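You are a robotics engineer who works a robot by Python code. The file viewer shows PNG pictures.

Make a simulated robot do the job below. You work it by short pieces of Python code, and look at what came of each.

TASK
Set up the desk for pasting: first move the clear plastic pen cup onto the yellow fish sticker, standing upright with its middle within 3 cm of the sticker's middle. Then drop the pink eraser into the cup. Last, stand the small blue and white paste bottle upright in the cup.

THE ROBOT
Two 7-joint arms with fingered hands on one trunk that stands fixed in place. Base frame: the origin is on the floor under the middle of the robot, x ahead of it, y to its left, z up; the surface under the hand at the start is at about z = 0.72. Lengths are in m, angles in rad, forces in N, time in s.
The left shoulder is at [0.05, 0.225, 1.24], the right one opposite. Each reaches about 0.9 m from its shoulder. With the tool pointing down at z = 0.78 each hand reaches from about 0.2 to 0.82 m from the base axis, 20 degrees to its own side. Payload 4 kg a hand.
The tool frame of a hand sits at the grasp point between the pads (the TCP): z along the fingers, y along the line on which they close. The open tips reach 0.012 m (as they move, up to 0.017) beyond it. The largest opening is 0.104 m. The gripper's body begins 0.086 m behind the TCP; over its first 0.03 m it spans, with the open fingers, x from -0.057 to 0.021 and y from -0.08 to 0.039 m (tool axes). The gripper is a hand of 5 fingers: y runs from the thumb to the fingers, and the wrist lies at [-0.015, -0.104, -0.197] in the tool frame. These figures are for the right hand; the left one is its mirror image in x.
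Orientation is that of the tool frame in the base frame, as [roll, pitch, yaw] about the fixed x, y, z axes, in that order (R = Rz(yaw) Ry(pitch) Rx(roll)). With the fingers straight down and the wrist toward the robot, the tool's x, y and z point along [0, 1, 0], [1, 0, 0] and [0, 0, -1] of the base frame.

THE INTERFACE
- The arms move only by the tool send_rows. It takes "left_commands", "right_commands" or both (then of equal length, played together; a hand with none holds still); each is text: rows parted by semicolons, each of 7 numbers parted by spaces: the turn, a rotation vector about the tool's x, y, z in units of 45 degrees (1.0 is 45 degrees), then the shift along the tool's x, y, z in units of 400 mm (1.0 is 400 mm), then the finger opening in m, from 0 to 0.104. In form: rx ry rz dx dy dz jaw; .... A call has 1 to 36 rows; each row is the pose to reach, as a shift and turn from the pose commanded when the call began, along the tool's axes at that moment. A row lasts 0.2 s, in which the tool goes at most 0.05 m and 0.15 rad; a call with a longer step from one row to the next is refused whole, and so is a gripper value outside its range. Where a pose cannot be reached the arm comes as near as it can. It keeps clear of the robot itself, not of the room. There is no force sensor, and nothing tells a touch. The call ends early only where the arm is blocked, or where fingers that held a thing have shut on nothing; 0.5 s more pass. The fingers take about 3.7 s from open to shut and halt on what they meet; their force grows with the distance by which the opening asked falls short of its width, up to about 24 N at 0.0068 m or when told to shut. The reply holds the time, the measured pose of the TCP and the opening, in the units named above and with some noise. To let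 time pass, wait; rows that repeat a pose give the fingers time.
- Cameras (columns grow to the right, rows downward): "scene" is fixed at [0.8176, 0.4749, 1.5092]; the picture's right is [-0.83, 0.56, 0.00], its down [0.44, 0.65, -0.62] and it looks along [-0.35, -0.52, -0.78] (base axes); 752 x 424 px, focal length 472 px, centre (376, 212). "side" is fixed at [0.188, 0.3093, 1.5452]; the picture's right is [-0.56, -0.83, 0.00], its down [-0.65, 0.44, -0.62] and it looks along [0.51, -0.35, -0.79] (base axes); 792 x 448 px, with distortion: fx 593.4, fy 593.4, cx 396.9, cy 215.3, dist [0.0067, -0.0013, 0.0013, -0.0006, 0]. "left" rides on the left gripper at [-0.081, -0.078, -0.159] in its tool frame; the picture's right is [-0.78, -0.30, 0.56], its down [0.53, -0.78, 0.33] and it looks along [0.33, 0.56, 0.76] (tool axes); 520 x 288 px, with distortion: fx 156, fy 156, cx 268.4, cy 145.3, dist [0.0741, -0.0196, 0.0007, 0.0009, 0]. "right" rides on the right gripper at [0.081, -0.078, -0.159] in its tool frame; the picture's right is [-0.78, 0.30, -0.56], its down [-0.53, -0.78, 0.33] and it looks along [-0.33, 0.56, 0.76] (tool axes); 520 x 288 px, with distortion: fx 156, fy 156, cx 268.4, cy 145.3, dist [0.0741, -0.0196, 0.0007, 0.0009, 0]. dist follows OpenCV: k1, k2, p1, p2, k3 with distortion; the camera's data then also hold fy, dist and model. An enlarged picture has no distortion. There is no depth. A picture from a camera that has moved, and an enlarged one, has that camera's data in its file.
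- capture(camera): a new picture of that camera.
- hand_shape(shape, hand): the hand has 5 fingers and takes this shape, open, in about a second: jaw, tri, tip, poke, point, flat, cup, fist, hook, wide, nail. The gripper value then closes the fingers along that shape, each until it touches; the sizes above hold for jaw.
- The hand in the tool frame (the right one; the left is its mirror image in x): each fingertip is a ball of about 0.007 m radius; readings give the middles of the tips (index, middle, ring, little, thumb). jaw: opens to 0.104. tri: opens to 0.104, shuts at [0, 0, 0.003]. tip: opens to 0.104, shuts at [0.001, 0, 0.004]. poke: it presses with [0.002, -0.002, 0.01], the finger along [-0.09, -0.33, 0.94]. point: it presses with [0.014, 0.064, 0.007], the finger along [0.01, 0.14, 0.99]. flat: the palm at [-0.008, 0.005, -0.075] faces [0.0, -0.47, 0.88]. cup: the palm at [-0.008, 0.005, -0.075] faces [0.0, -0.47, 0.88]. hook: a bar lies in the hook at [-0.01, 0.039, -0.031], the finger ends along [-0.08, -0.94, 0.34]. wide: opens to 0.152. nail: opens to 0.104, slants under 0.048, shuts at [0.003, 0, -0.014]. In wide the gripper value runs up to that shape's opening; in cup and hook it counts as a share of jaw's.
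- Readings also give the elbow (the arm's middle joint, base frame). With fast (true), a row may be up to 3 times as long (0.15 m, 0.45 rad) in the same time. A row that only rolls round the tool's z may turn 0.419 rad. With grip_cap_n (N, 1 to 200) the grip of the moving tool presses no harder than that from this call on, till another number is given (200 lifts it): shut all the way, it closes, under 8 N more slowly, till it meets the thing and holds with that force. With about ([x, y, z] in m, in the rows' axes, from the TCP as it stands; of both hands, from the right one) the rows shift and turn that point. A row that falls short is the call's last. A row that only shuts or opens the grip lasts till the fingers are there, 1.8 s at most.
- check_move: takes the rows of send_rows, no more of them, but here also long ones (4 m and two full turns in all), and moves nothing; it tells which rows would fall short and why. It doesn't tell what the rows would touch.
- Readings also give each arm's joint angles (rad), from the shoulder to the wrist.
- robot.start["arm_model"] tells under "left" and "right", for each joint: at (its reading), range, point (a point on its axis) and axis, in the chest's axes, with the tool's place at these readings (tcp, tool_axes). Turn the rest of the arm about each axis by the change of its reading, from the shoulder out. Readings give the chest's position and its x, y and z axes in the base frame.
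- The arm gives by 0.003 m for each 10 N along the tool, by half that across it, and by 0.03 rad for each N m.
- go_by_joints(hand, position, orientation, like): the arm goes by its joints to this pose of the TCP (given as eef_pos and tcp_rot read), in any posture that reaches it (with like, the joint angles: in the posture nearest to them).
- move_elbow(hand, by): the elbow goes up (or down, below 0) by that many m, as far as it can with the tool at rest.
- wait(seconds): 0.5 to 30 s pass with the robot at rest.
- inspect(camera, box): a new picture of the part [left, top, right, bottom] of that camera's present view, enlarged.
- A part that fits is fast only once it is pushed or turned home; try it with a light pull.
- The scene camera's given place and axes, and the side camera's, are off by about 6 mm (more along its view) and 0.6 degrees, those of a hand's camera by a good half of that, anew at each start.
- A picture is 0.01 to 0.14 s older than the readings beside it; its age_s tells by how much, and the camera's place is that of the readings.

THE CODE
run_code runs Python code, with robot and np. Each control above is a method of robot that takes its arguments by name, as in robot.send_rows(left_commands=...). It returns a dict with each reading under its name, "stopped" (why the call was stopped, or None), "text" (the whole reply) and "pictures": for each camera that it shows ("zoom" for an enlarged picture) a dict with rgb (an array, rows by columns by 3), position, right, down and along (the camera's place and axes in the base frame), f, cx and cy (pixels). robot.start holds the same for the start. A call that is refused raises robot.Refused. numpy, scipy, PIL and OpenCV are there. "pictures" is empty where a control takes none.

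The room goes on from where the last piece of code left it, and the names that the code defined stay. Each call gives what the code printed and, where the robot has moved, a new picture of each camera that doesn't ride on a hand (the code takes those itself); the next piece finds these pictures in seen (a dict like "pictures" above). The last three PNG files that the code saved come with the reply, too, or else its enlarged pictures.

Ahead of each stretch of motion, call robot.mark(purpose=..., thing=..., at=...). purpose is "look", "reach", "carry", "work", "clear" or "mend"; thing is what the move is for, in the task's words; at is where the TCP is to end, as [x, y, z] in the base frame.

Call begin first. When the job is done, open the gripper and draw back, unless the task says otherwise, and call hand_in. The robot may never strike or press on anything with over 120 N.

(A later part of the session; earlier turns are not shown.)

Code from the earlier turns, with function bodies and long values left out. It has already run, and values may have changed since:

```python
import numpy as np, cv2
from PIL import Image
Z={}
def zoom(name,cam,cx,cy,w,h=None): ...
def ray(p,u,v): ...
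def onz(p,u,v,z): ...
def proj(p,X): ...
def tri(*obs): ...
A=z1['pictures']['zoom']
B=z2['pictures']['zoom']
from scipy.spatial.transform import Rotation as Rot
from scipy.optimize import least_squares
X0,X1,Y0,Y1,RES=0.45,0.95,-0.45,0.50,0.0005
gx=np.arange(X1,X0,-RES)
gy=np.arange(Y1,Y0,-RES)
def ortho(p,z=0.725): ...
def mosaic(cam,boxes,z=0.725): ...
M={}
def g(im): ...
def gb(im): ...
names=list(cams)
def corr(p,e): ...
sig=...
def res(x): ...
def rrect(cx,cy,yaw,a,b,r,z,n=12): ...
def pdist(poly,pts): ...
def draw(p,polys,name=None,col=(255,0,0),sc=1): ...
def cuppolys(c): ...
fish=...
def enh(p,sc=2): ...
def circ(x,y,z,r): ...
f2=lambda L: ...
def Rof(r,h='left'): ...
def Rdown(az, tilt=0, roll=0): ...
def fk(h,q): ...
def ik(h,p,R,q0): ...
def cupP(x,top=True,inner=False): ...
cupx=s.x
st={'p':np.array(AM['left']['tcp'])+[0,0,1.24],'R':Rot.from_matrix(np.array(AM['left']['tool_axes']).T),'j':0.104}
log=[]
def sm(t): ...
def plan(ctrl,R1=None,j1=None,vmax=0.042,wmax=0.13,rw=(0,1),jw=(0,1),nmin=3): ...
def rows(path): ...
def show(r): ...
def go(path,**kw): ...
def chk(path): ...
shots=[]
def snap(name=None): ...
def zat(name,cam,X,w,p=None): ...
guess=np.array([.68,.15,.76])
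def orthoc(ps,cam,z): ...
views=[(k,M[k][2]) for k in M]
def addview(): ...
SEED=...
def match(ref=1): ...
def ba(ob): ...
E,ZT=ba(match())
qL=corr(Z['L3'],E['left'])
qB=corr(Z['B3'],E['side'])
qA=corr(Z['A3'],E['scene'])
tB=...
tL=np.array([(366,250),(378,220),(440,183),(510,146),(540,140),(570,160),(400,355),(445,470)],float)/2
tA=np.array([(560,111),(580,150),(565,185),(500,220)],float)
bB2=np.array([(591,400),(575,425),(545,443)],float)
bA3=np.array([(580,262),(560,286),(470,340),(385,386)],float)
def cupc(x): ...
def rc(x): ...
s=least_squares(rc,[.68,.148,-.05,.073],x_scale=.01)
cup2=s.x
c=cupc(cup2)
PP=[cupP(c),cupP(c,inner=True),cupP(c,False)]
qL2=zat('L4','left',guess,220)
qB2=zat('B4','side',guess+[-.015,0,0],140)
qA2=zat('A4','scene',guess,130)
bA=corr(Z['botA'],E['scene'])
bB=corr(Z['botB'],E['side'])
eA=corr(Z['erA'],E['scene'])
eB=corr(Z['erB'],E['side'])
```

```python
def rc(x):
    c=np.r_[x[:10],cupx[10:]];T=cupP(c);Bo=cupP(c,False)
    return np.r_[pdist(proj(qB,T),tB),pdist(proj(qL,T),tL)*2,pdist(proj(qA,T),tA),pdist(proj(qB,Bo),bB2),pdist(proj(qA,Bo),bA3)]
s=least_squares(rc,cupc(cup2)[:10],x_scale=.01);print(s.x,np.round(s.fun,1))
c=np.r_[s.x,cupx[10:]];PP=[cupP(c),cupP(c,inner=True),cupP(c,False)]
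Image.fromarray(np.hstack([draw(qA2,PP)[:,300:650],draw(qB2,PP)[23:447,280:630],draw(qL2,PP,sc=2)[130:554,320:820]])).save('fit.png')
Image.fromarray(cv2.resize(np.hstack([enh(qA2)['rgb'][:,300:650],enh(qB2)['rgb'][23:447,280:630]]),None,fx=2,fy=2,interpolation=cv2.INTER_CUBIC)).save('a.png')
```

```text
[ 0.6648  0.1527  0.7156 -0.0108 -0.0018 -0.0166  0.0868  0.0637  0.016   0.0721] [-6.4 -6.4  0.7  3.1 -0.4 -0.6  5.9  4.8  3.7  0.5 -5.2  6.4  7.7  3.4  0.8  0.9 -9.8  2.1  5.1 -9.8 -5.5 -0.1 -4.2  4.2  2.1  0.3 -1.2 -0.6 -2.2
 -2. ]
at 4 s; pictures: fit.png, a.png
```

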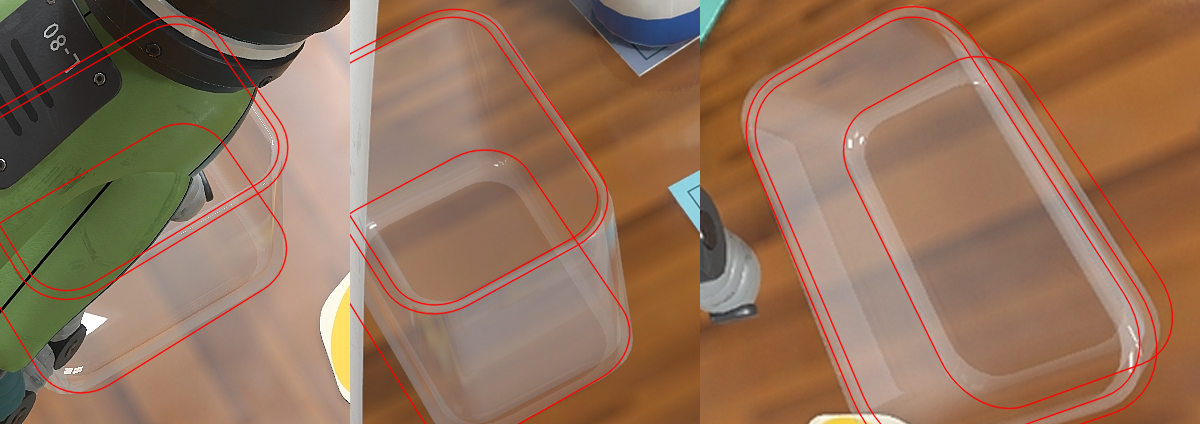

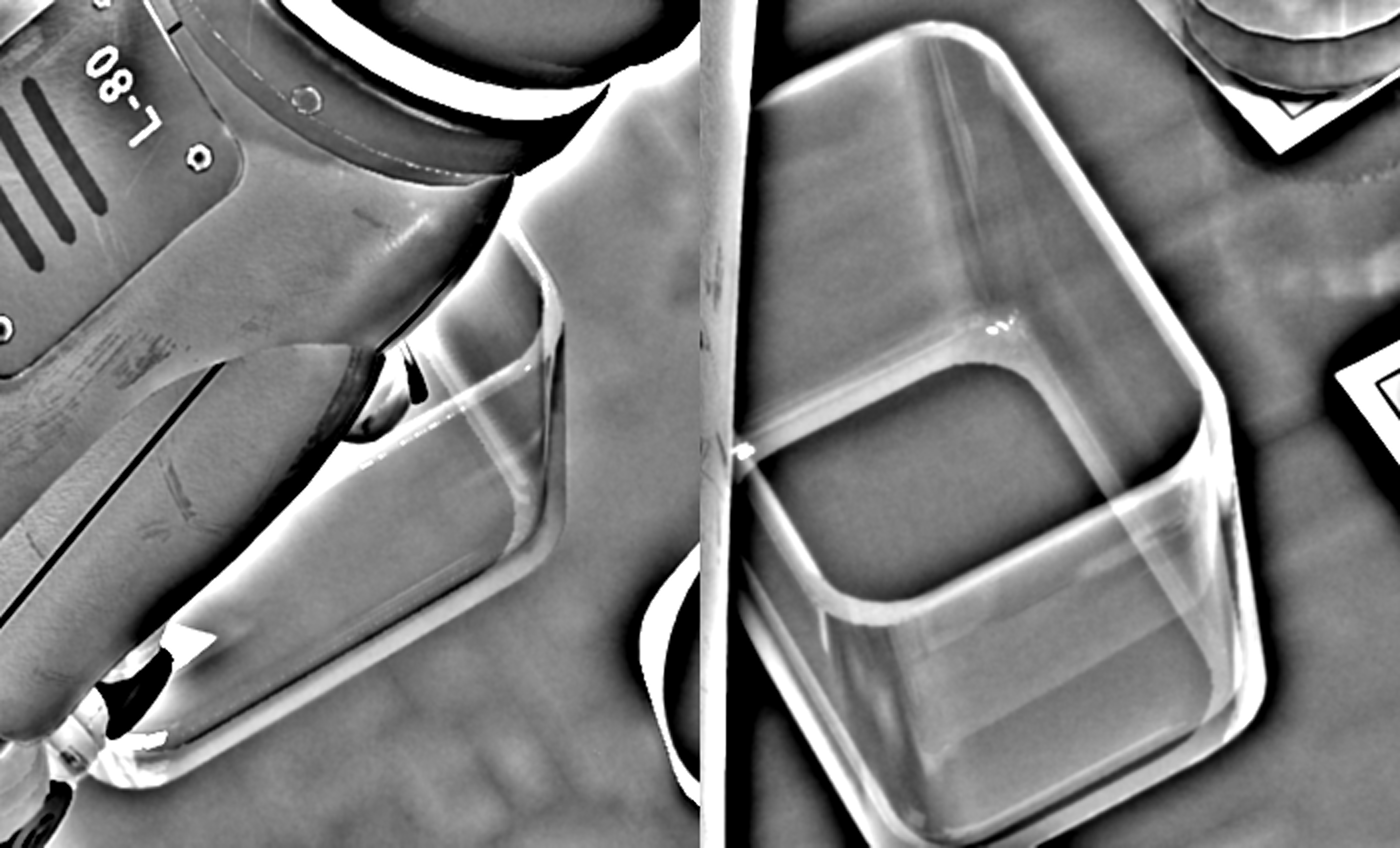

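```python
fa=lambda L:np.array(L,float)/2+[300,0]
fb=lambda L:(np.array(L,float)-[700,0])/2+[280,23]
tA=fa([(525,232),(556,285),(564,320),(548,358),(520,380),(400,452)])
bA3=fa([(562,535),(545,567),(515,588),(350,683),(185,776),(140,788),(105,782)])
tB=fb([(780,87),(890,32),(935,21),(980,35),(1005,62),(1110,220),(1215,375),(1226,415),(1205,460),(1170,492),(1050,555),(925,616),(880,625),(835,615),(808,585)])
bB2=fb([(1266,690),(1252,727),(1220,752),(1060,833)])
def parts(c):
    T=cupP(c);Bo=cupP(c,False)
    return {'A':np.r_[pdist(proj(qA2,T),tA),pdist(proj(qA2,Bo),bA3)],'B':np.r_[pdist(proj(qB2,T),tB),pdist(proj(qB2,Bo),bB2)],'L':pdist(proj(qL,T),tL)*2}
for ks in ('A','B','L','AB','ABL'):
    f=lambda x:np.r_[np.concatenate([parts(np.r_[x[:3],0,0,x[3],cupx[6:]])[k] for k in ks]),(x[2]-ZT)/.01]
    s=least_squares(f,[.664,.153,ZT,-.05],x_scale=.01);print(ks,s.x,np.round(s.fun,1))
```

```text
A [ 0.6672  0.1552  0.719  -0.052 ] [ 0.9 -0.4 -0.1 -0.7 -0.9  1.2 -0.8  0.2  0.8  0.8  0.1 -1.   0.2  0.1]
B [ 0.6599  0.1525  0.7217 -0.0356] [-0.3  0.4  1.   0.1 -0.4 -0.5  0.2 -0.9 -2.   1.5  1.7  0.1 -0.6  0.  -1.1 -0.1  0.8  1.  -1.1  0.4]
L [ 0.6665  0.1555  0.718  -0.0454] [-1.4 -1.   0.4 -0.1  1.5 -0.9  0.8  0.6  0. ]
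AB [ 0.6656  0.1513  0.7117 -0.0431] [ 2.1  1.2  3.2  3.7  3.4  4.9  3.1  5.1  5.6  4.9  3.4  2.8  3.6  3.4  4.6  5.9  4.8  3.3  4.1  5.7  3.5 -0.6  0.8  1.5  0.1 -1.8 -2.3 -3.8  4.1
  3.5  2.   0.4 -0.6]
ABL [ 0.6649  0.1533  0.7159 -0.0276] [-4.7 -5.8 -1.7  2.2  3.8  4.2 -0.5  4.3  5.4  3.2  0.6  3.4  6.9 -3.1 -1.6  3.5  7.3  8.8  8.   8.3  9.1  6.5  7.1  7.   4.7  1.1 -2.4 -7.3  9.7
  9.8  7.6  4.7 10.1 10.6  9.1  7.5  3.6 -6.7 11.5 14.1 -0.2]
at 4 s; pictures: none, as the robot has not moved
```

```python
for k in ('L2','S2','L3','B3','A3','L4','B4','A4'): print(k,Z[k]['age_s'])
r=robot.capture(camera='side');print({k:v for k,v in r.items() if k!='pictures'})
import time;time.sleep(2)
qL5=zat('L5','left',guess,220);qB5=zat('B5','side',guess+[-.015,0,0],140);qA5=zat('A5','scene',guess,130)
for a,b in (('L5','L4'),('B5','B4'),('A5','A4')): print(Z[a]['age_s'],np.abs(cv2.GaussianBlur(Z[a]['rgb'].astype(float)-Z[b]['rgb'],(0,0),2)).max())
```

```text
L2 0.086
S2 0.095
L3 0.086
B3 0.068
A3 0.095
L4 0.086
B4 0.068
A4 0.095
{'stopped': None, 'text': 'taken', 'taken': ''}
0.086 26.096239901274874
0.068 1.2399697279297408
0.095 1.3795787563354538
at 4 s; pictures: L5.png, B5.png, A5.png
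```

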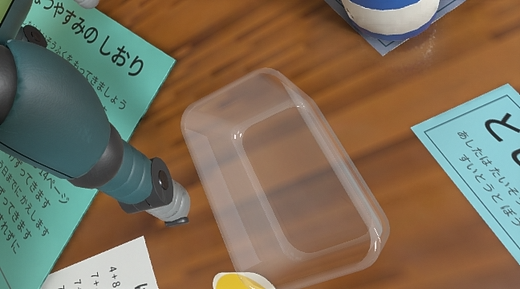

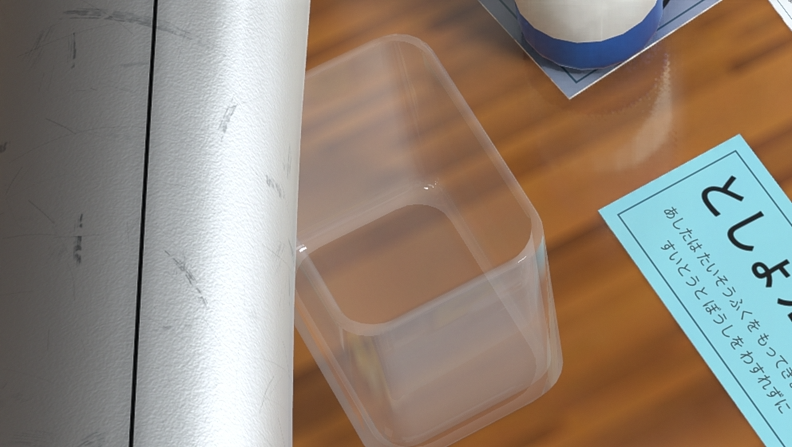

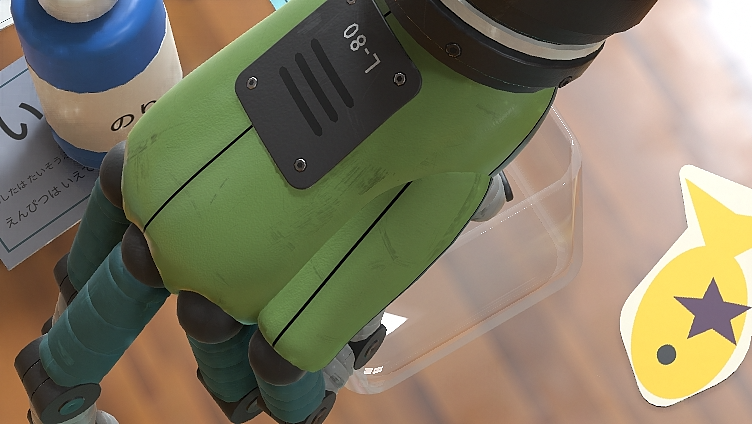

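```python
r=robot.wait(seconds=0.6);log.append(r);show(r)
p=snap('l1.png')
guess=np.array([.65,.145,.755])
qB=zat('B3','side',guess,150);qA=zat('A3','scene',guess,130)
```

```text
t 4.9 stopped None pos [0.7246, 0.1823, 0.8287] rot [3.109, -0.015, 1.522] w 0.102
 tips [[-0.0097, 0.0584, 0.0032], [0.0087, 0.0591, 0.0041], [0.0254, -0.0072, -0.0552], [0.037, -0.0085, -0.0615], [-0.0001, -0.0597, 0.0024]]
 q [0.918, 0.396, -0.963, 1.066, 0.548, -0.935, 0.571] elbow [0.3222, 0.3467, 1.0502]
 err [-0.0024 -0.0002  0.0004] [-0.001   0.0035  0.0034]
at 5 s; pictures: scene, side, l1.png, B3.png, A3.png
```

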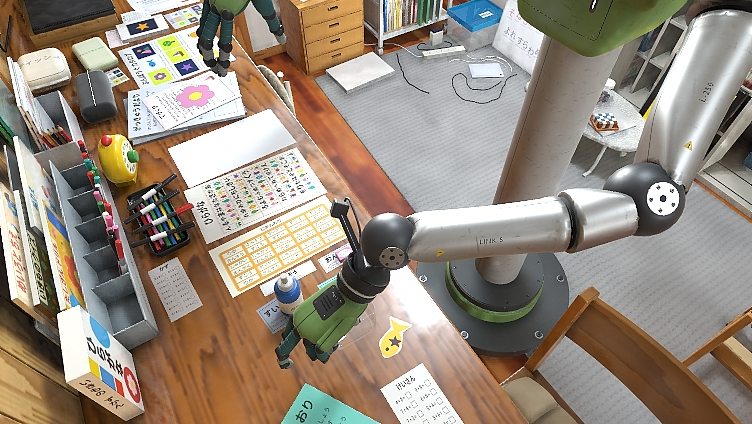

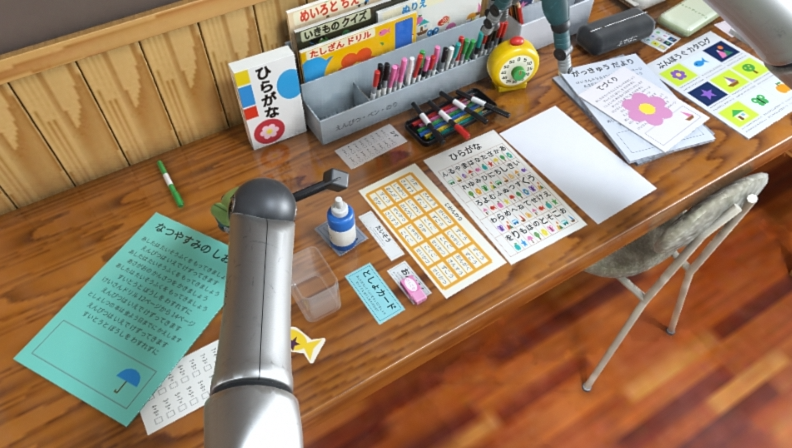

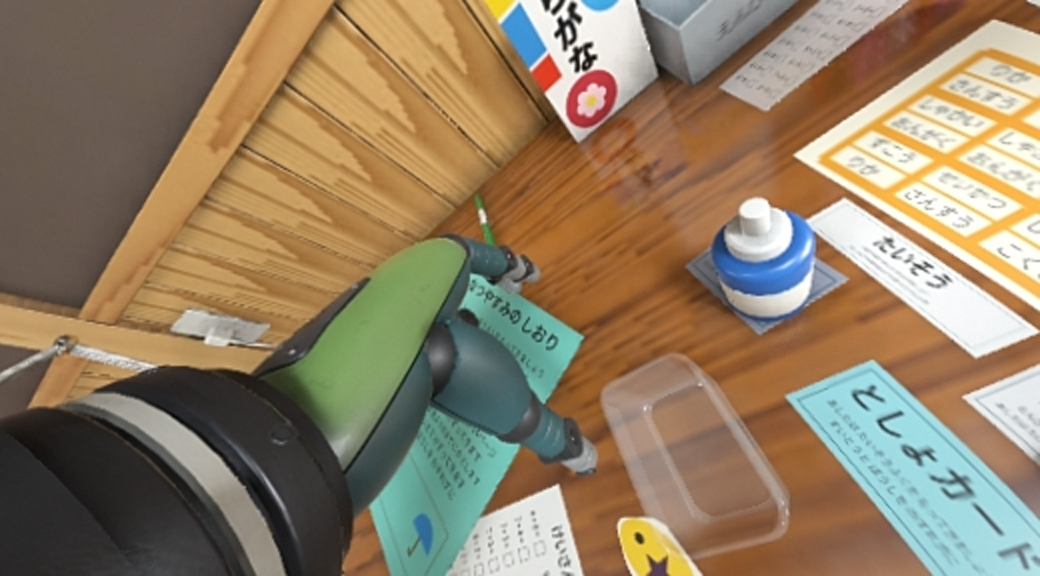

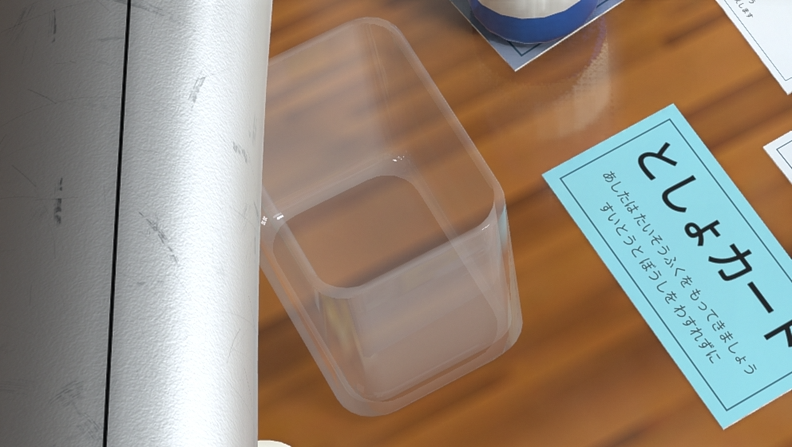

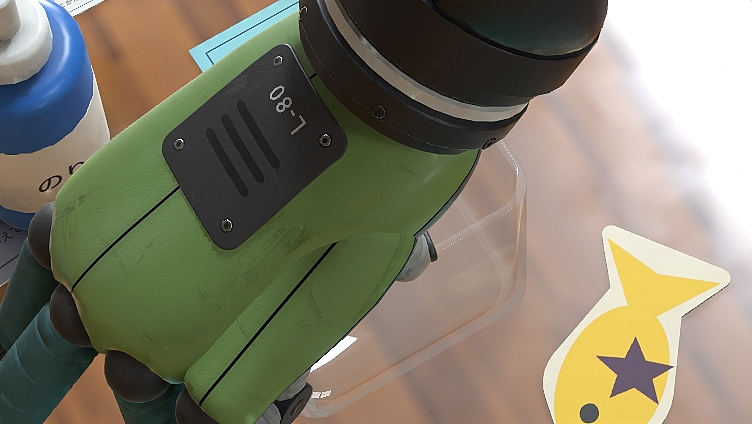

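```python
qL=corr(shots[-1][0],E['left'])
tB=np.array([(275,56),(345,22),(370,17),(398,29),(450,112),(500,186),(504,208),(485,234),(420,265),(360,295),(335,298),(315,283)],float)
bB2=np.array([(521,330),(508,351),(450,383),(392,411),(368,416),(342,402),(300,335)],float)
tA=np.array([(507,143),(526,180),(512,210),(450,247)],float);bA3=np.array([(524,292),(505,317),(420,367),(335,414)],float)
tL=np.array([(600,398),(607,384),(640,367),(678,353),(695,362),(632,475),(720,554),(788,520)],float)/2
def parts(c):
    T=cupP(c);Bo=cupP(c,False)
    return {'A':np.r_[pdist(proj(qA,T),tA),pdist(proj(qA,Bo),bA3)],'B':np.r_[pdist(proj(qB,T),tB),pdist(proj(qB,Bo),bB2)],'L':pdist(proj(qL,T),tL)*2}
print(qA['age_s'],qB['age_s'],qL['age_s'])
for ks in ('A','B','L','AB','ABL'):
    f=lambda x:np.r_[np.concatenate([parts(np.r_[x[:3],0,0,x[3],cupx[6:]])[k] for k in ks]),(x[2]-ZT)/.01]
    s=least_squares(f,[.65,.147,ZT,-.05],x_scale=.01);print(ks,s.x,np.round(s.fun,1))
cup3=s.x
print(shots[-1][0]['position'],shots[-2][0]['position'])
```

```text
0.093 0.099 0.083
A [ 0.6579  0.1522  0.726  -0.0475] [ 0.8 -0.  -0.7  0.7 -1.   0.3  1.1 -0.7  0.8]
B [ 0.6573  0.1498  0.7194 -0.041 ] [ 1.3  1.5  0.5  0.3 -2.3 -1.1  0.3  2.9  0.7  0.2  1.  -2.7 -0.4  0.5  1.  -1.5 -1.6 -0.8  1.1  0.2]
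L [ 0.6564  0.1498  0.7204 -0.0627] [ 1.1  0.1  0.3 -0.   0.4 -2.1  1.1 -1.1  0.3]
AB [ 0.6566  0.1502  0.7207 -0.0414] [ 1.   0.1 -0.4  0.6 -0.7  1.2  1.4 -0.8  0.9  1.1  0.2  0.2 -2.3 -1.1  0.3  2.8  0.6  0.2  0.8 -3.1 -0.4  0.3  0.8 -1.7 -2.  -1.3  0.7  0.3]
ABL [ 0.6566  0.1501  0.7205 -0.0437] [ 1.3  0.3 -0.4  0.6 -0.5  1.1  1.6 -0.5  1.1  1.4  0.2 -0.2 -2.5 -1.1  0.   2.6  0.5  0.1  0.8 -3.1 -0.6  0.   0.6 -1.7 -2.  -1.2  1.  -0.  -0.
 -0.2  0.1  2.  -2.6  1.3 -0.8  0.3]
[0.6371 0.1046 0.9829] [0.6395 0.1022 0.983 ]
at 5 s; pictures: none, as the robot has not moved
```

```python
Rc=Rdown(-0.043);rim=cup3[2]+cupx[9]
gc=np.array([cup3[0],cup3[1]+.0003,rim-0.015])
robot.mark(purpose='reach',thing='clear plastic pen cup',at=gc.tolist())
pre=gc+[0,0,.038]
r=go(plan([pre+[0.008,0.004,.018],pre],Rc,nmin=5))
p=snap()
c=np.r_[cup3[:3],0,0,cup3[3],cupx[6:]];PP=[cupP(c),cupP(c,inner=True),cupP(c,False)]
def tips(r): return Rof(r).apply(r['left_fingertips'])+r['left_eef_pos']
def ball(q,X,rad=.007):
    d=X-q['position'];d/=np.linalg.norm(d);a=np.cross(d,[0,1,0]);a/=np.linalg.norm(a);b=np.cross(d,a);t=np.linspace(0,2*np.pi,40)
    return X+rad*(np.outer(np.cos(t),a)+np.outer(np.sin(t),b))
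T=st['R'].apply(r['left_fingertips'])+st['p']
q=zat('L2','left',gc+[0,0,.02],220);draw(q,PP+[ball(q,T[i]) for i in (0,1,4)],'L2.png',sc=2)
q=zat('S2','scene',gc+[0,0,.03],180);draw(q,PP+[ball(q,T[i]) for i in (0,1,4)],'S2.png',sc=1);None
```

```text
t 6.4 stopped None pos [0.656, 0.1499, 0.812] rot [3.141, -0.004, 1.53] w 0.102
 tips [[-0.0097, 0.0584, 0.0032], [0.0087, 0.0591, 0.0041], [0.0254, -0.0072, -0.0552], [0.037, -0.0085, -0.0615], [-0.0001, -0.0597, 0.0024]]
 q [0.799, 0.464, -0.993, 1.354, 0.449, -1.065, 0.763] elbow [0.2889, 0.3665, 1.0255]
 err [-0.0006 -0.0005 -0.0025] [ 0.004  -0.0008  0.0022]
at 6 s; pictures: scene, side, L2.png, S2.png
```

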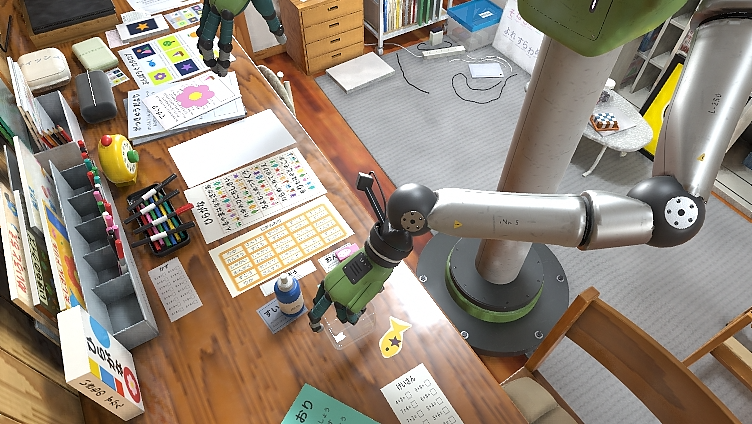

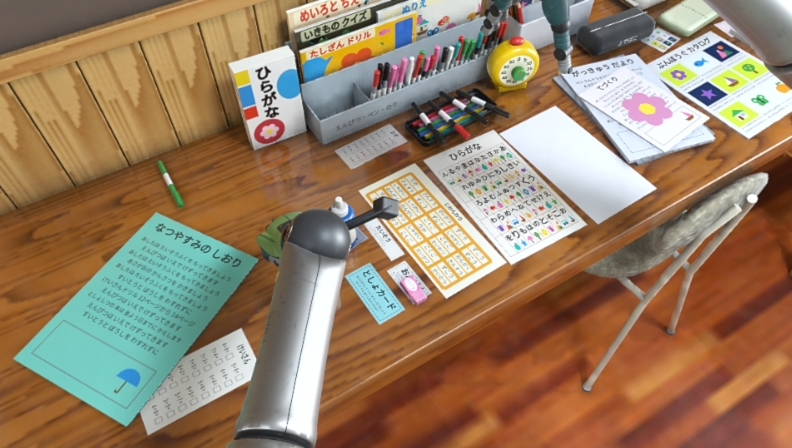

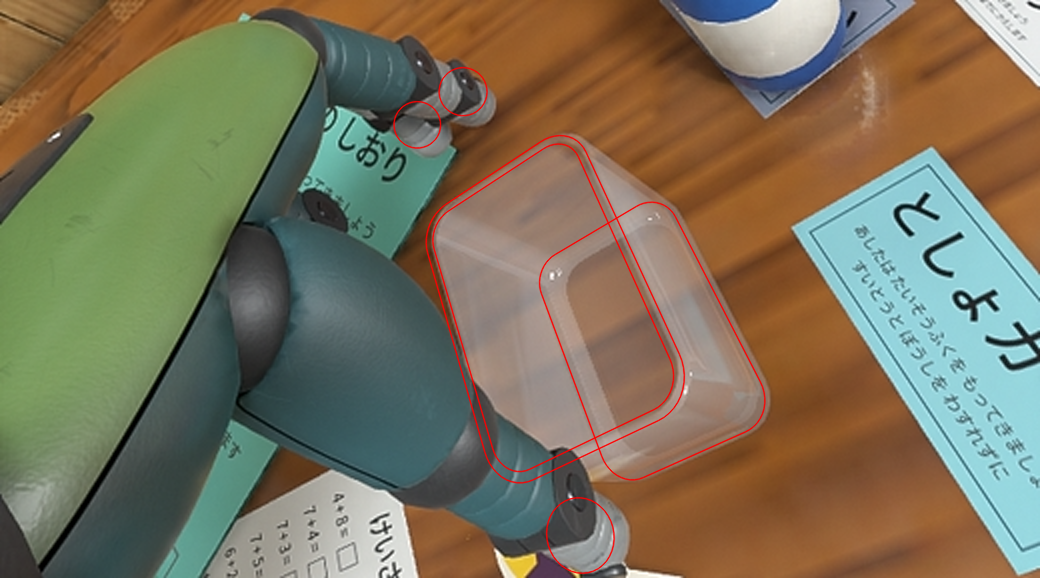

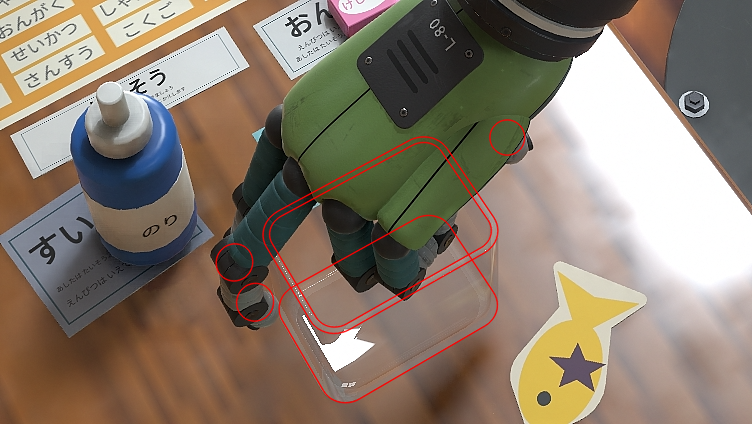

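```python
def onplane_tool(q,u,v,ax,val):
    o,d=ray(q,u,v);o=st['R'].inv().apply(o-st['p']);d=st['R'].inv().apply(d);return o+d*(val-o[ax])/d[ax]
for uv,x in [((363,284),.033),((406,287),.047),((446,241),.044),((250,318),.016),((245,285),.017)]: print(onplane_tool(q,*uv,0,x))
# nominal hand camera in the tool frame
P0=robot.start['pictures']['left'];R_=Rot.from_euler('xyz',robot.start['left_tcp_rot']);p_=np.array(robot.start['left_eef_pos'])
print(R_.inv().apply(P0['position']-p_),R_.inv().apply([P0['right'],P0['down'],P0['along']]))
for p,s_,r_ in shots:
    print(Rof(r_).inv().apply(p['position']-r_['left_eef_pos']),Rof(r_).inv().apply(p['along']),'| cmd',s_['R'].inv().apply(p['position']-s_['p']),s_['R'].inv().apply(p['along']),'fk',fk('left',r_['left_joint angles'])[0]-s_['p'])
```

```text
[ 0.033   0.0243 -0.0168]
[ 0.047   0.0135 -0.0275]
[ 0.044  -0.0057 -0.0392]
[ 0.016   0.0644 -0.0017]
[ 0.017   0.0637 -0.0313]
[-0.0808 -0.0777 -0.1581] [[-0.7754 -0.2951  0.5581]
 [ 0.5351 -0.7765  0.3329]
 [ 0.3351  0.5569  0.7599]]
[-0.0833 -0.0781 -0.1587] [0.3346 0.5559 0.7609] | cmd [-0.0823 -0.0776 -0.1589] [0.3328 0.5516 0.7647] fk [-0.0012  0.0009  0.0021]
[-0.0796 -0.0785 -0.1581] [0.3332 0.5567 0.761 ] | cmd [-0.08   -0.0801 -0.1589] [0.3342 0.5529 0.7633] fk [-0.0019  0.0017  0.002 ]
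[-0.0815 -0.0788 -0.1582] [0.3339 0.556  0.7612] | cmd [-0.0827 -0.0793 -0.1553] [0.3382 0.5557 0.7595] fk [-0.0012  0.0003 -0.0012]
at 6 s; pictures: none, as the robot has not moved
```

```python
gc=np.array([cup3[0],cup3[1]+.0003,rim-0.006])
robot.mark(purpose='reach',thing='clear plastic pen cup',at=gc.tolist())
path=plan([gc],nmin=4);path.append((gc,Rc,0.0))
r=go(path,grip_cap_n=10)
p=snap()
T=st['R'].apply(r['left_fingertips'])+st['p']
q=zat('L2','left',gc+[0,0,-.01],220);draw(q,PP+[ball(q,T[i]) for i in (0,1,4)],'L2.png',sc=2)
q=zat('S2','scene',gc+[0,0,.0],150);draw(q,PP+[ball(q,T[i]) for i in (0,1,4)],'S2.png',sc=1);print(r['text'])
```

```text
t 9.5 stopped None pos [0.6562, 0.1515, 0.7863] rot [3.141, -0.004, 1.53] w 0.0823
 tips [[-0.008, 0.047, 0.0035], [0.009, 0.0466, 0.0042], [0.0245, -0.0068, -0.06], [0.0353, -0.008, -0.0658], [-0.0001, -0.0486, 0.0029]]
 q [0.773, 0.442, -0.998, 1.293, 0.422, -1.004, 0.761] elbow [0.2841, 0.3604, 1.0147]
 err [-0.0004  0.0011  0.0008] [ 0.004  -0.0008  0.0022]
time_s: 9.5
left_eef_pos: [0.6562, 0.1515, 0.7863]
left_tcp_rot: [3.141, -0.004, 1.53]
left_width: 0.0823
left_shape: tri
left_fingertips: [[-0.008, 0.047, 0.0035], [0.009, 0.0466, 0.0042], [0.0245, -0.0068, -0.06], [0.0353, -0.008, -0.0658], [-0.0001, -0.0486, 0.0029]]
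left_joint angles: [0.773, 0.442, -0.998, 1.293, 0.422, -1.004, 0.761]
left_elbow: [0.2841, 0.3604, 1.0147]
right_eef_pos: [0.6152, -0.1763, 1.0893]
right_tcp_rot: [3.141, -0.001, 1.762]
right_width: 0.1035
right_shape: jaw
right_fingertips: [[0.0061, 0.0582, 0.0025], [-0.0105, 0.0587, 0.0043], [-0.0279, 0.0585, -0.0005], [-0.0433, 0.0574, -0.0185], [0.0004, -0.0589, 0.0022]]
right_joint angles: [1.059, 0.583, -0.691, 1.744, 0.803, -1.627, 0.529]
right_elbow: [0.3172, -0.4069, 1.1062]
left joints allow a turn about the tool's z of: [1.571, -1.571]
chest position: [-0.0005, 0.0005, 1.2413]
chest axes: [[1.0, 0.0, 0.0], [0.0, 1.0, 0.0], [0.0, 0.0, 1.0]]
at 9 s; pictures: scene, side, L2.png, S2.png
```

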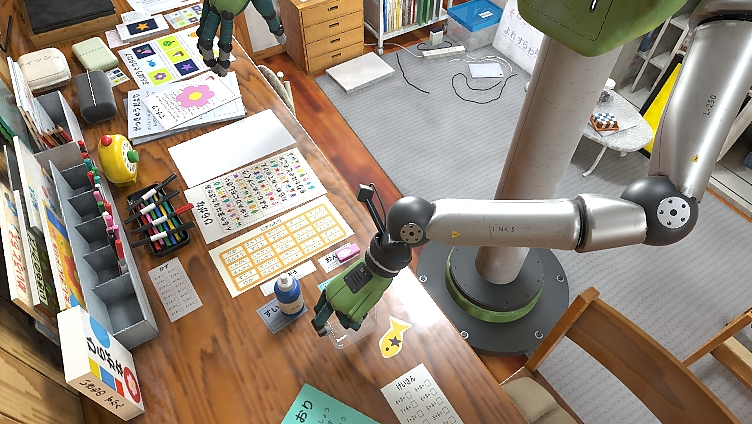

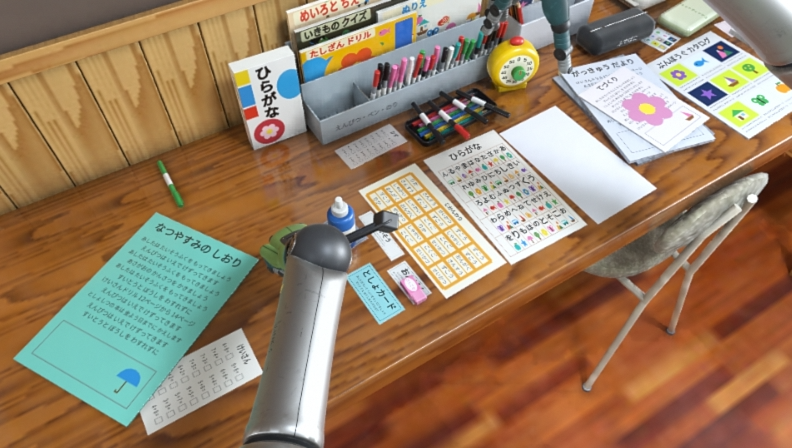

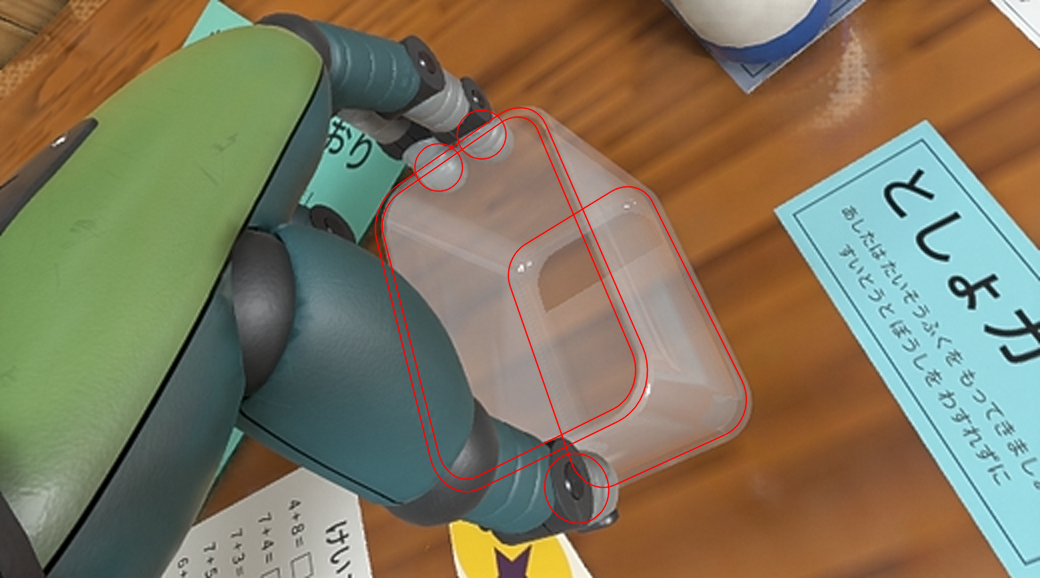

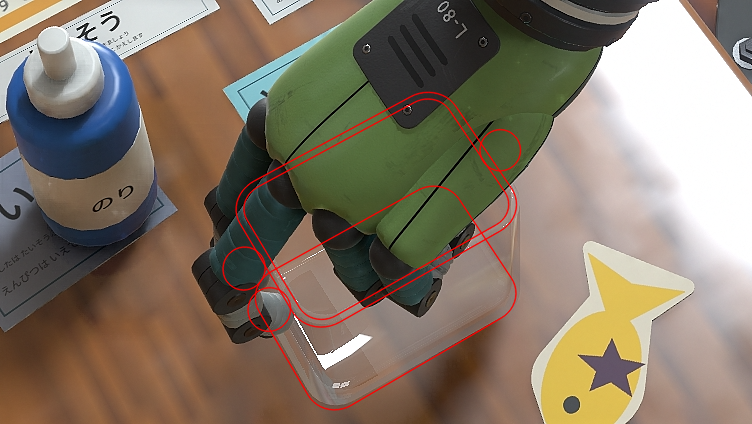

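```python
vst={4:shots[0][1]}
addview();vst[len(views)-1]=dict(st)
Bc=corr(B,E['side']);F=np.array([onz(Bc,*f,ZT) for f in fish]);print(cv2.minAreaRect((F[:,:2]*1000).astype(np.float32)))
print('eye now',onz(q,572,405,ZT),'eye then',onz(corr(A,E['scene']),481,288,ZT))
pl=np.array([.6045,.2085,gc[2]+.0003])
robot.mark(purpose='carry',thing='clear plastic pen cup',at=pl.tolist())
r=go(plan([gc+[0,0,.045],pl+[0,0,.045],pl],nmin=9))
p=snap()
c=np.r_[cup3[:3]+pl-gc,0,0,cup3[3],cupx[6:]];PP=[cupP(c),cupP(c,inner=True),cupP(c,False)]
q=zat('L2','left',pl+[0,0,-.01],220);draw(q,PP,'L2.png',sc=2)
q=zat('S2','scene',pl+[0,0,-.02],150);draw(q,PP,'S2.png',sc=1);None
```

```text
((604.9777221679688, 208.76303100585938), (75.91685485839844, 43.8798942565918), 30.79812240600586)
eye now [0.624  0.2201 0.7178] eye then [0.6242 0.2198 0.7178]
t 11.6 stopped None pos [0.6035, 0.2106, 0.7865] rot [3.141, -0.004, 1.53] w 0.0821
 tips [[-0.0092, 0.0457, 0.0044], [0.009, 0.0466, 0.0042], [0.0251, -0.005, -0.0651], [0.037, -0.0057, -0.0694], [-0.0001, -0.0486, 0.0029]]
 q [0.661, 0.651, -0.969, 1.534, 0.447, -1.007, 0.792] elbow [0.2346, 0.4237, 1.0196]
 err [-0.001   0.0021  0.0007] [ 0.004  -0.0008  0.0022]
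at 12 s; pictures: scene, side, L2.png, S2.png
```

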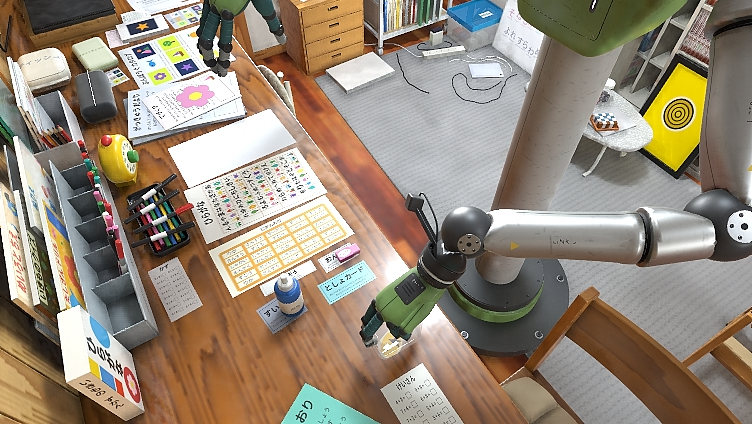

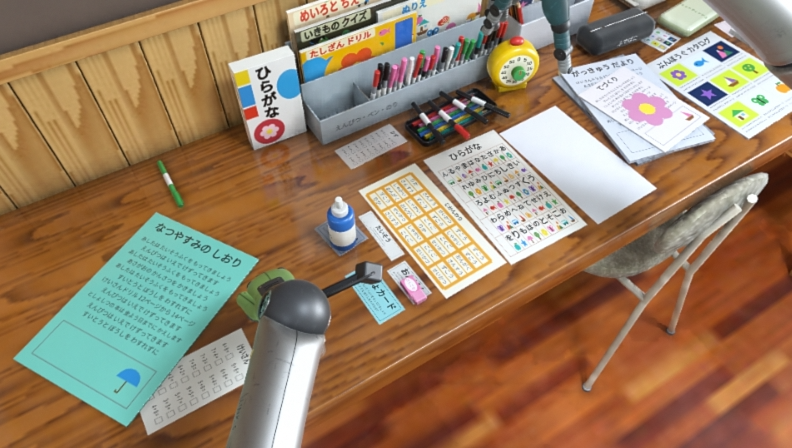

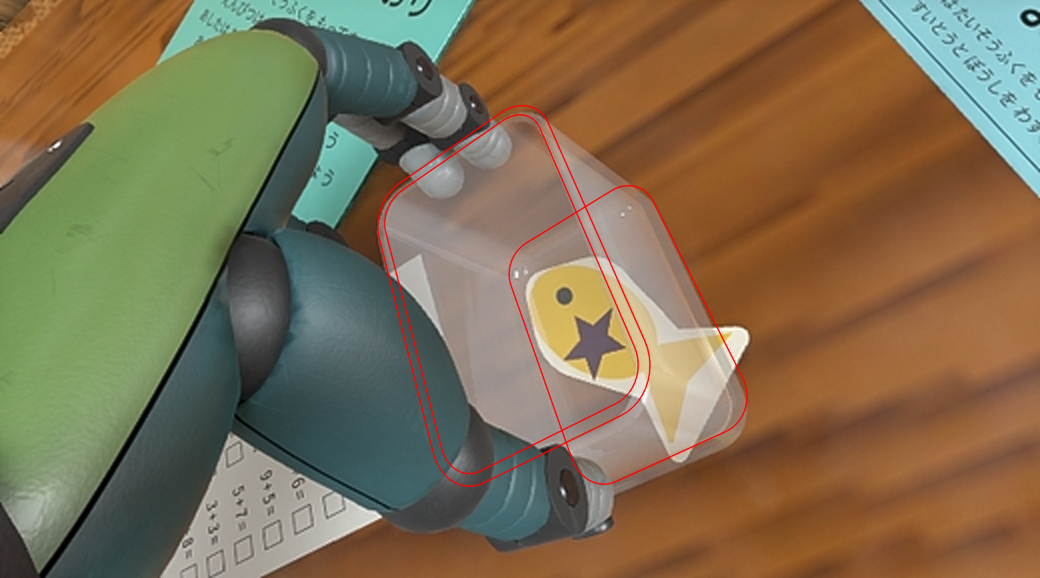

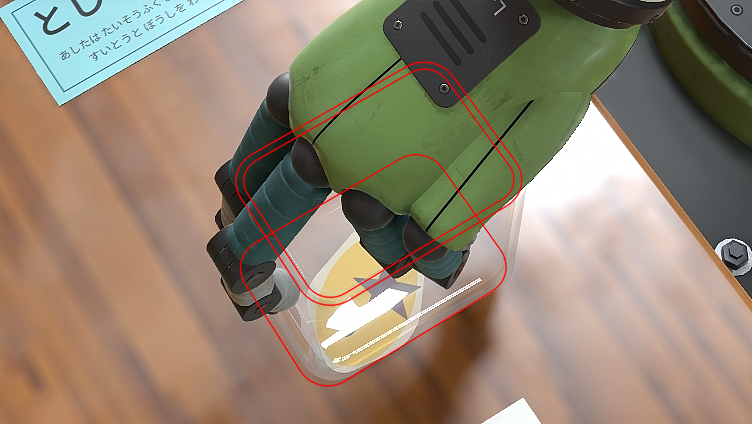

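```python
addview();vst[len(views)-1]=dict(st)
Re=Rdown(-np.pi/2-0.062);ge=np.array([.5765,.0160,ZT+.0135]);pre=ge+[0,0,.035]
st0=dict(st);st['j']=0.102
path=plan([pl+[0,0,.04],pl+[0,0,.085],pre+[0,.02,.11],pre+[0,0,.04],pre],Re,0.046,rw=(.12,.97),jw=(.28,.85),wmax=.145)
r=robot.check_move(left_commands=rows(path));print(len(path),r['text']);st.update(st0)
for p_,R_,j in path[:8]: print(p_,np.round((R_*Rc.inv()).as_rotvec()[2],3),round(j,3))
if r['text'].startswith('every row'):
    robot.mark(purpose='clear',thing='clear plastic pen cup',at=pl.tolist())
    r=go([(pl,Rc,0.102)])
    if r['left_width']>0.096:
        robot.mark(purpose='reach',thing='pink eraser',at=ge.tolist())
        r=go(path)
        p=snap('l1.png');addview();vst[len(views)-1]=dict(st)
        qA=zat('A6','scene',ge+[0,0,.02],130);qB=zat('B6','side',ge+[0,0,.02],140)
```

```text
20 every row is in reach
left fingertips at the last pose, as now bent (base frame): [[0.565, -0.029, 0.762], [0.583, -0.031, 0.762], [0.602, 0.019, 0.831], [0.614, 0.02, 0.836], [0.58, 0.065, 0.763]]
[0.6045 0.2085 0.7881] 0.0 0.102
[0.6045 0.2085 0.7947] 0.0 0.102
[0.6045 0.2083 0.8051] -0.006 0.102
[0.6043 0.2076 0.8189] -0.04 0.102
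[0.6038 0.2044 0.8351] -0.1 0.102
[0.6022 0.1946 0.8511] -0.184 0.1
[0.5994 0.1768 0.8616] -0.286 0.095
[0.5959 0.1555 0.8672] -0.404 0.09
t 13.4 stopped None pos [0.6036, 0.2106, 0.7867] rot [3.141, -0.004, 1.53] w 0.1006
 tips [[-0.0087, 0.057, 0.0026], [0.0101, 0.0575, 0.0041], [0.0253, -0.0073, -0.0569], [0.0374, -0.0075, -0.0621], [-0.0005, -0.0586, 0.0022]]
 q [0.661, 0.651, -0.969, 1.534, 0.447, -1.007, 0.791] elbow [0.2397, 0.4241, 1.0185]
 err [-0.0009  0.0021  0.0009] [ 0.004  -0.0008  0.0022]
t 17.8 stopped None pos [0.5777, 0.0174, 0.7681] rot [3.139, 0.0, -0.057] w 0.0449
 tips [[-0.0082, 0.0307, 0.0035], [0.009, 0.0301, 0.0041], [0.0253, -0.0073, -0.0569], [0.0356, -0.0079, -0.0623], [-0.0005, -0.03, 0.0025]]
 q [0.908, 0.253, -1.124, 0.958, 1.522, -1.093, -1.216] elbow [0.3261, 0.2924, 1.0353]
 err [0.0012 0.0014 0.0018] [-0.0026  0.0002  0.005 ]
at 18 s; pictures: scene, side, l1.png, A6.png, B6.png
```

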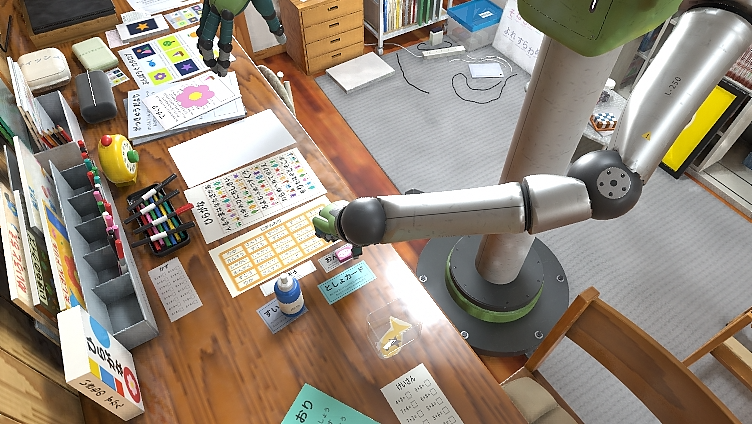

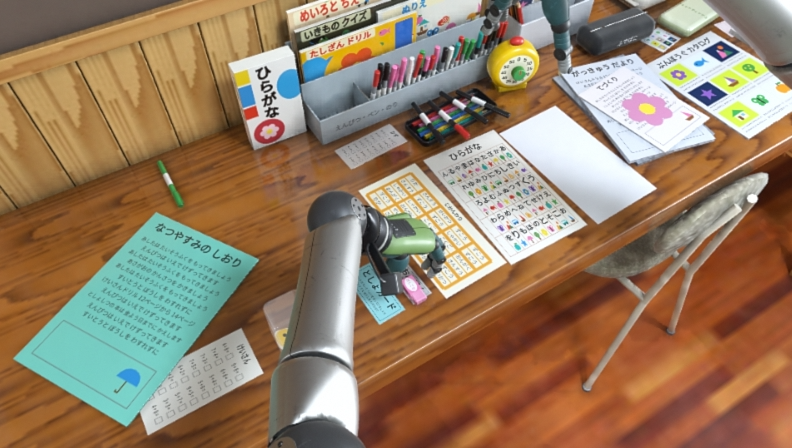

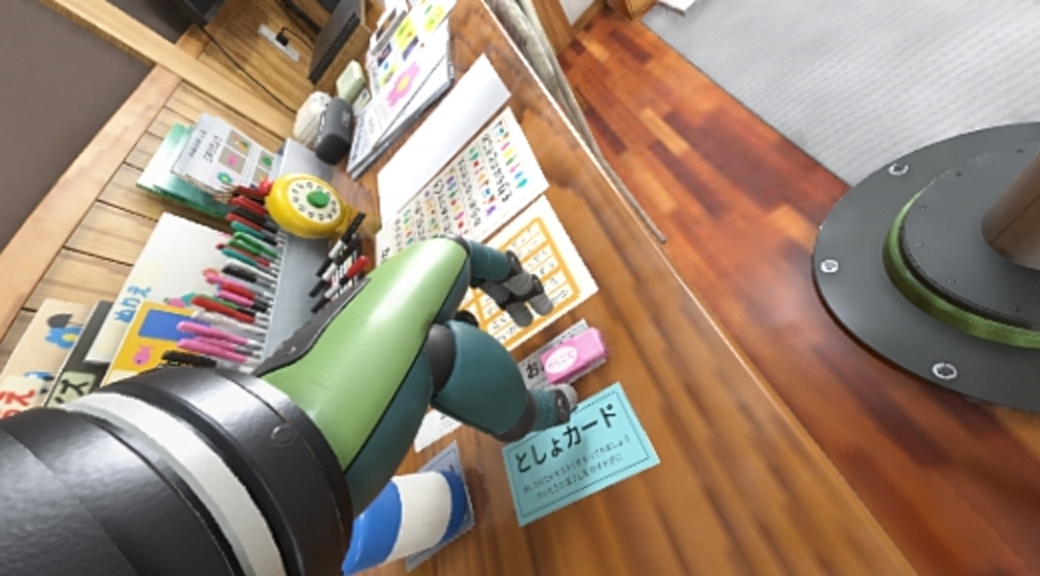

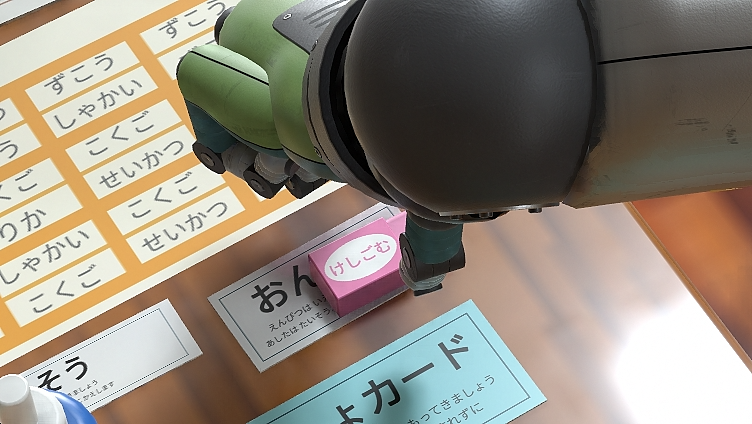

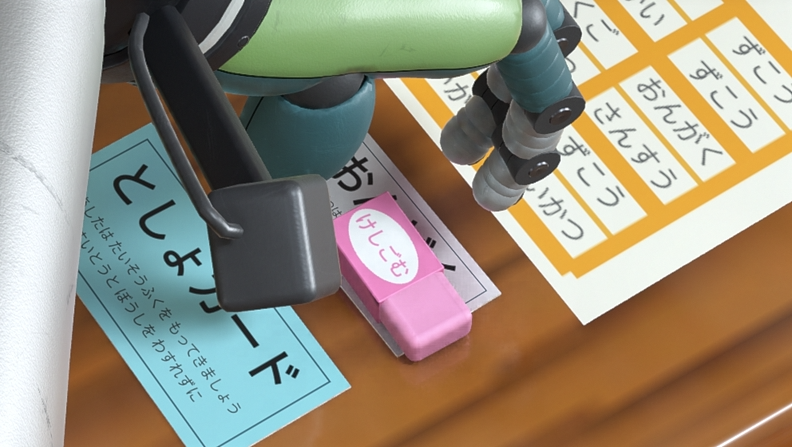

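```python
SEED+=[(.58,-.04),(.58,-.09),(.58,-.13),(.585,.065),(.635,.065),(.56,-.2),(.56,-.27),(.74,-.06),(.66,-.06),(.63,.28),(.775,.225)]
def ba(ob):
    nv=len(views)
    idx={k:[j for j,(_,o) in enumerate(ob) if k in o] for k in range(nv)}
    uv={k:np.array([ob[j][1][k] for j in idx[k]]) for k in idx}
    print({k:len(v) for k,v in idx.items()})
    n0=25+6*nv
    def res(x):
        r=[x[6*i:6*i+6]/sig[k] for i,k in enumerate(names)];P=np.c_[x[n0:].reshape(-1,2),np.full(len(ob),x[24])]
        for k,(cam,ps) in enumerate(views):
            e=x[25+6*k:31+6*k];i=names.index(cam)
            r.append(e/(np.array([.001]*3+[.003]*3)*(.01 if k<2 else 1)))
            if idx[k]: r.append(((proj(corr(corr(ps[0],x[6*i:6*i+6]),e),P[idx[k]])-uv[k])/0.15).ravel())
        return np.concatenate(r)
    x0=np.r_[np.concatenate([E[k] for k in names]),ZT,np.zeros(6*nv),np.array([o[0] for o in ob]).ravel()]
    s=least_squares(res,x0,loss='soft_l1',f_scale=2,x_scale=.003,max_nfev=60)
    print(s.x[:24].reshape(4,6),'z',s.x[24],np.sqrt(np.linalg.inv(s.jac.T@s.jac)[24,24]),'rms',np.std(s.fun[24:]),'shift',(s.x[n0:]-x0[n0:]).reshape(-1,2)[:13].mean(0))
    return {k:s.x[6*i:6*i+6].copy() for i,k in enumerate(names)},s.x[24],s.x[25:n0].reshape(-1,6)
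E,ZT,EV=ba(match());print(EV)
r=log[-1];T=st['R'].apply(r['left_fingertips'])+st['p'];print(T)
qL=corr(zat('L6','left',st['p']+[0,0,-.015],130),EV[-1]);qA=corr(Z['A6'],E['scene']);qB=corr(Z['B6'],E['side'])
draw(qL,[ball(qL,T[i]) for i in (0,1,4)],'L6.png',sc=2)
Image.fromarray(np.hstack([draw(qA,[ball(qA,T[i]) for i in (0,1,4)],sc=2)[250:700,500:1000],draw(qB,[ball(qB,T[i]) for i in (0,1,4)],sc=2)[100:550,750:1250]])).save('fit.png')
```

```text
{0: 43, 1: 46, 2: 30, 3: 45, 4: 10, 5: 23, 6: 16, 7: 15}
[[-0.0027 -0.003  -0.004  -0.0085 -0.0015  0.0002]
 [-0.0029  0.0051  0.0022 -0.0012  0.0016 -0.0015]
 [-0.0007 -0.0011  0.0016 -0.0023  0.0016 -0.0045]
 [ 0.0002  0.0012  0.0006  0.0005  0.0003  0.0032]] z 0.7176170405432278 0.002415787984873814 rms 1.212909719384991 shift [ 0.0004 -0.0014]
[[-0.     -0.     -0.     -0.     -0.      0.    ]
 [-0.      0.      0.     -0.      0.     -0.    ]
 [ 0.0003  0.0004 -0.     -0.0012  0.002  -0.0002]
 [ 0.      0.0003  0.      0.0003  0.0001  0.0017]
 [-0.0004 -0.0005  0.0001  0.      0.0011 -0.001 ]
 [-0.0004  0.0005 -0.     -0.0002 -0.0019 -0.0006]
 [ 0.0003 -0.0004  0.0005  0.0012  0.0008 -0.0014]
 [-0.     -0.0002 -0.0004 -0.001  -0.0011  0.0009]]
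[[ 0.5664 -0.0141  0.7628]
 [ 0.5836 -0.0146  0.7622]
 [ 0.6022  0.0217  0.8232]
 [ 0.6125  0.0217  0.8286]
 [ 0.5779  0.046   0.7638]]
at 18 s; pictures: L6.png, fit.png
```

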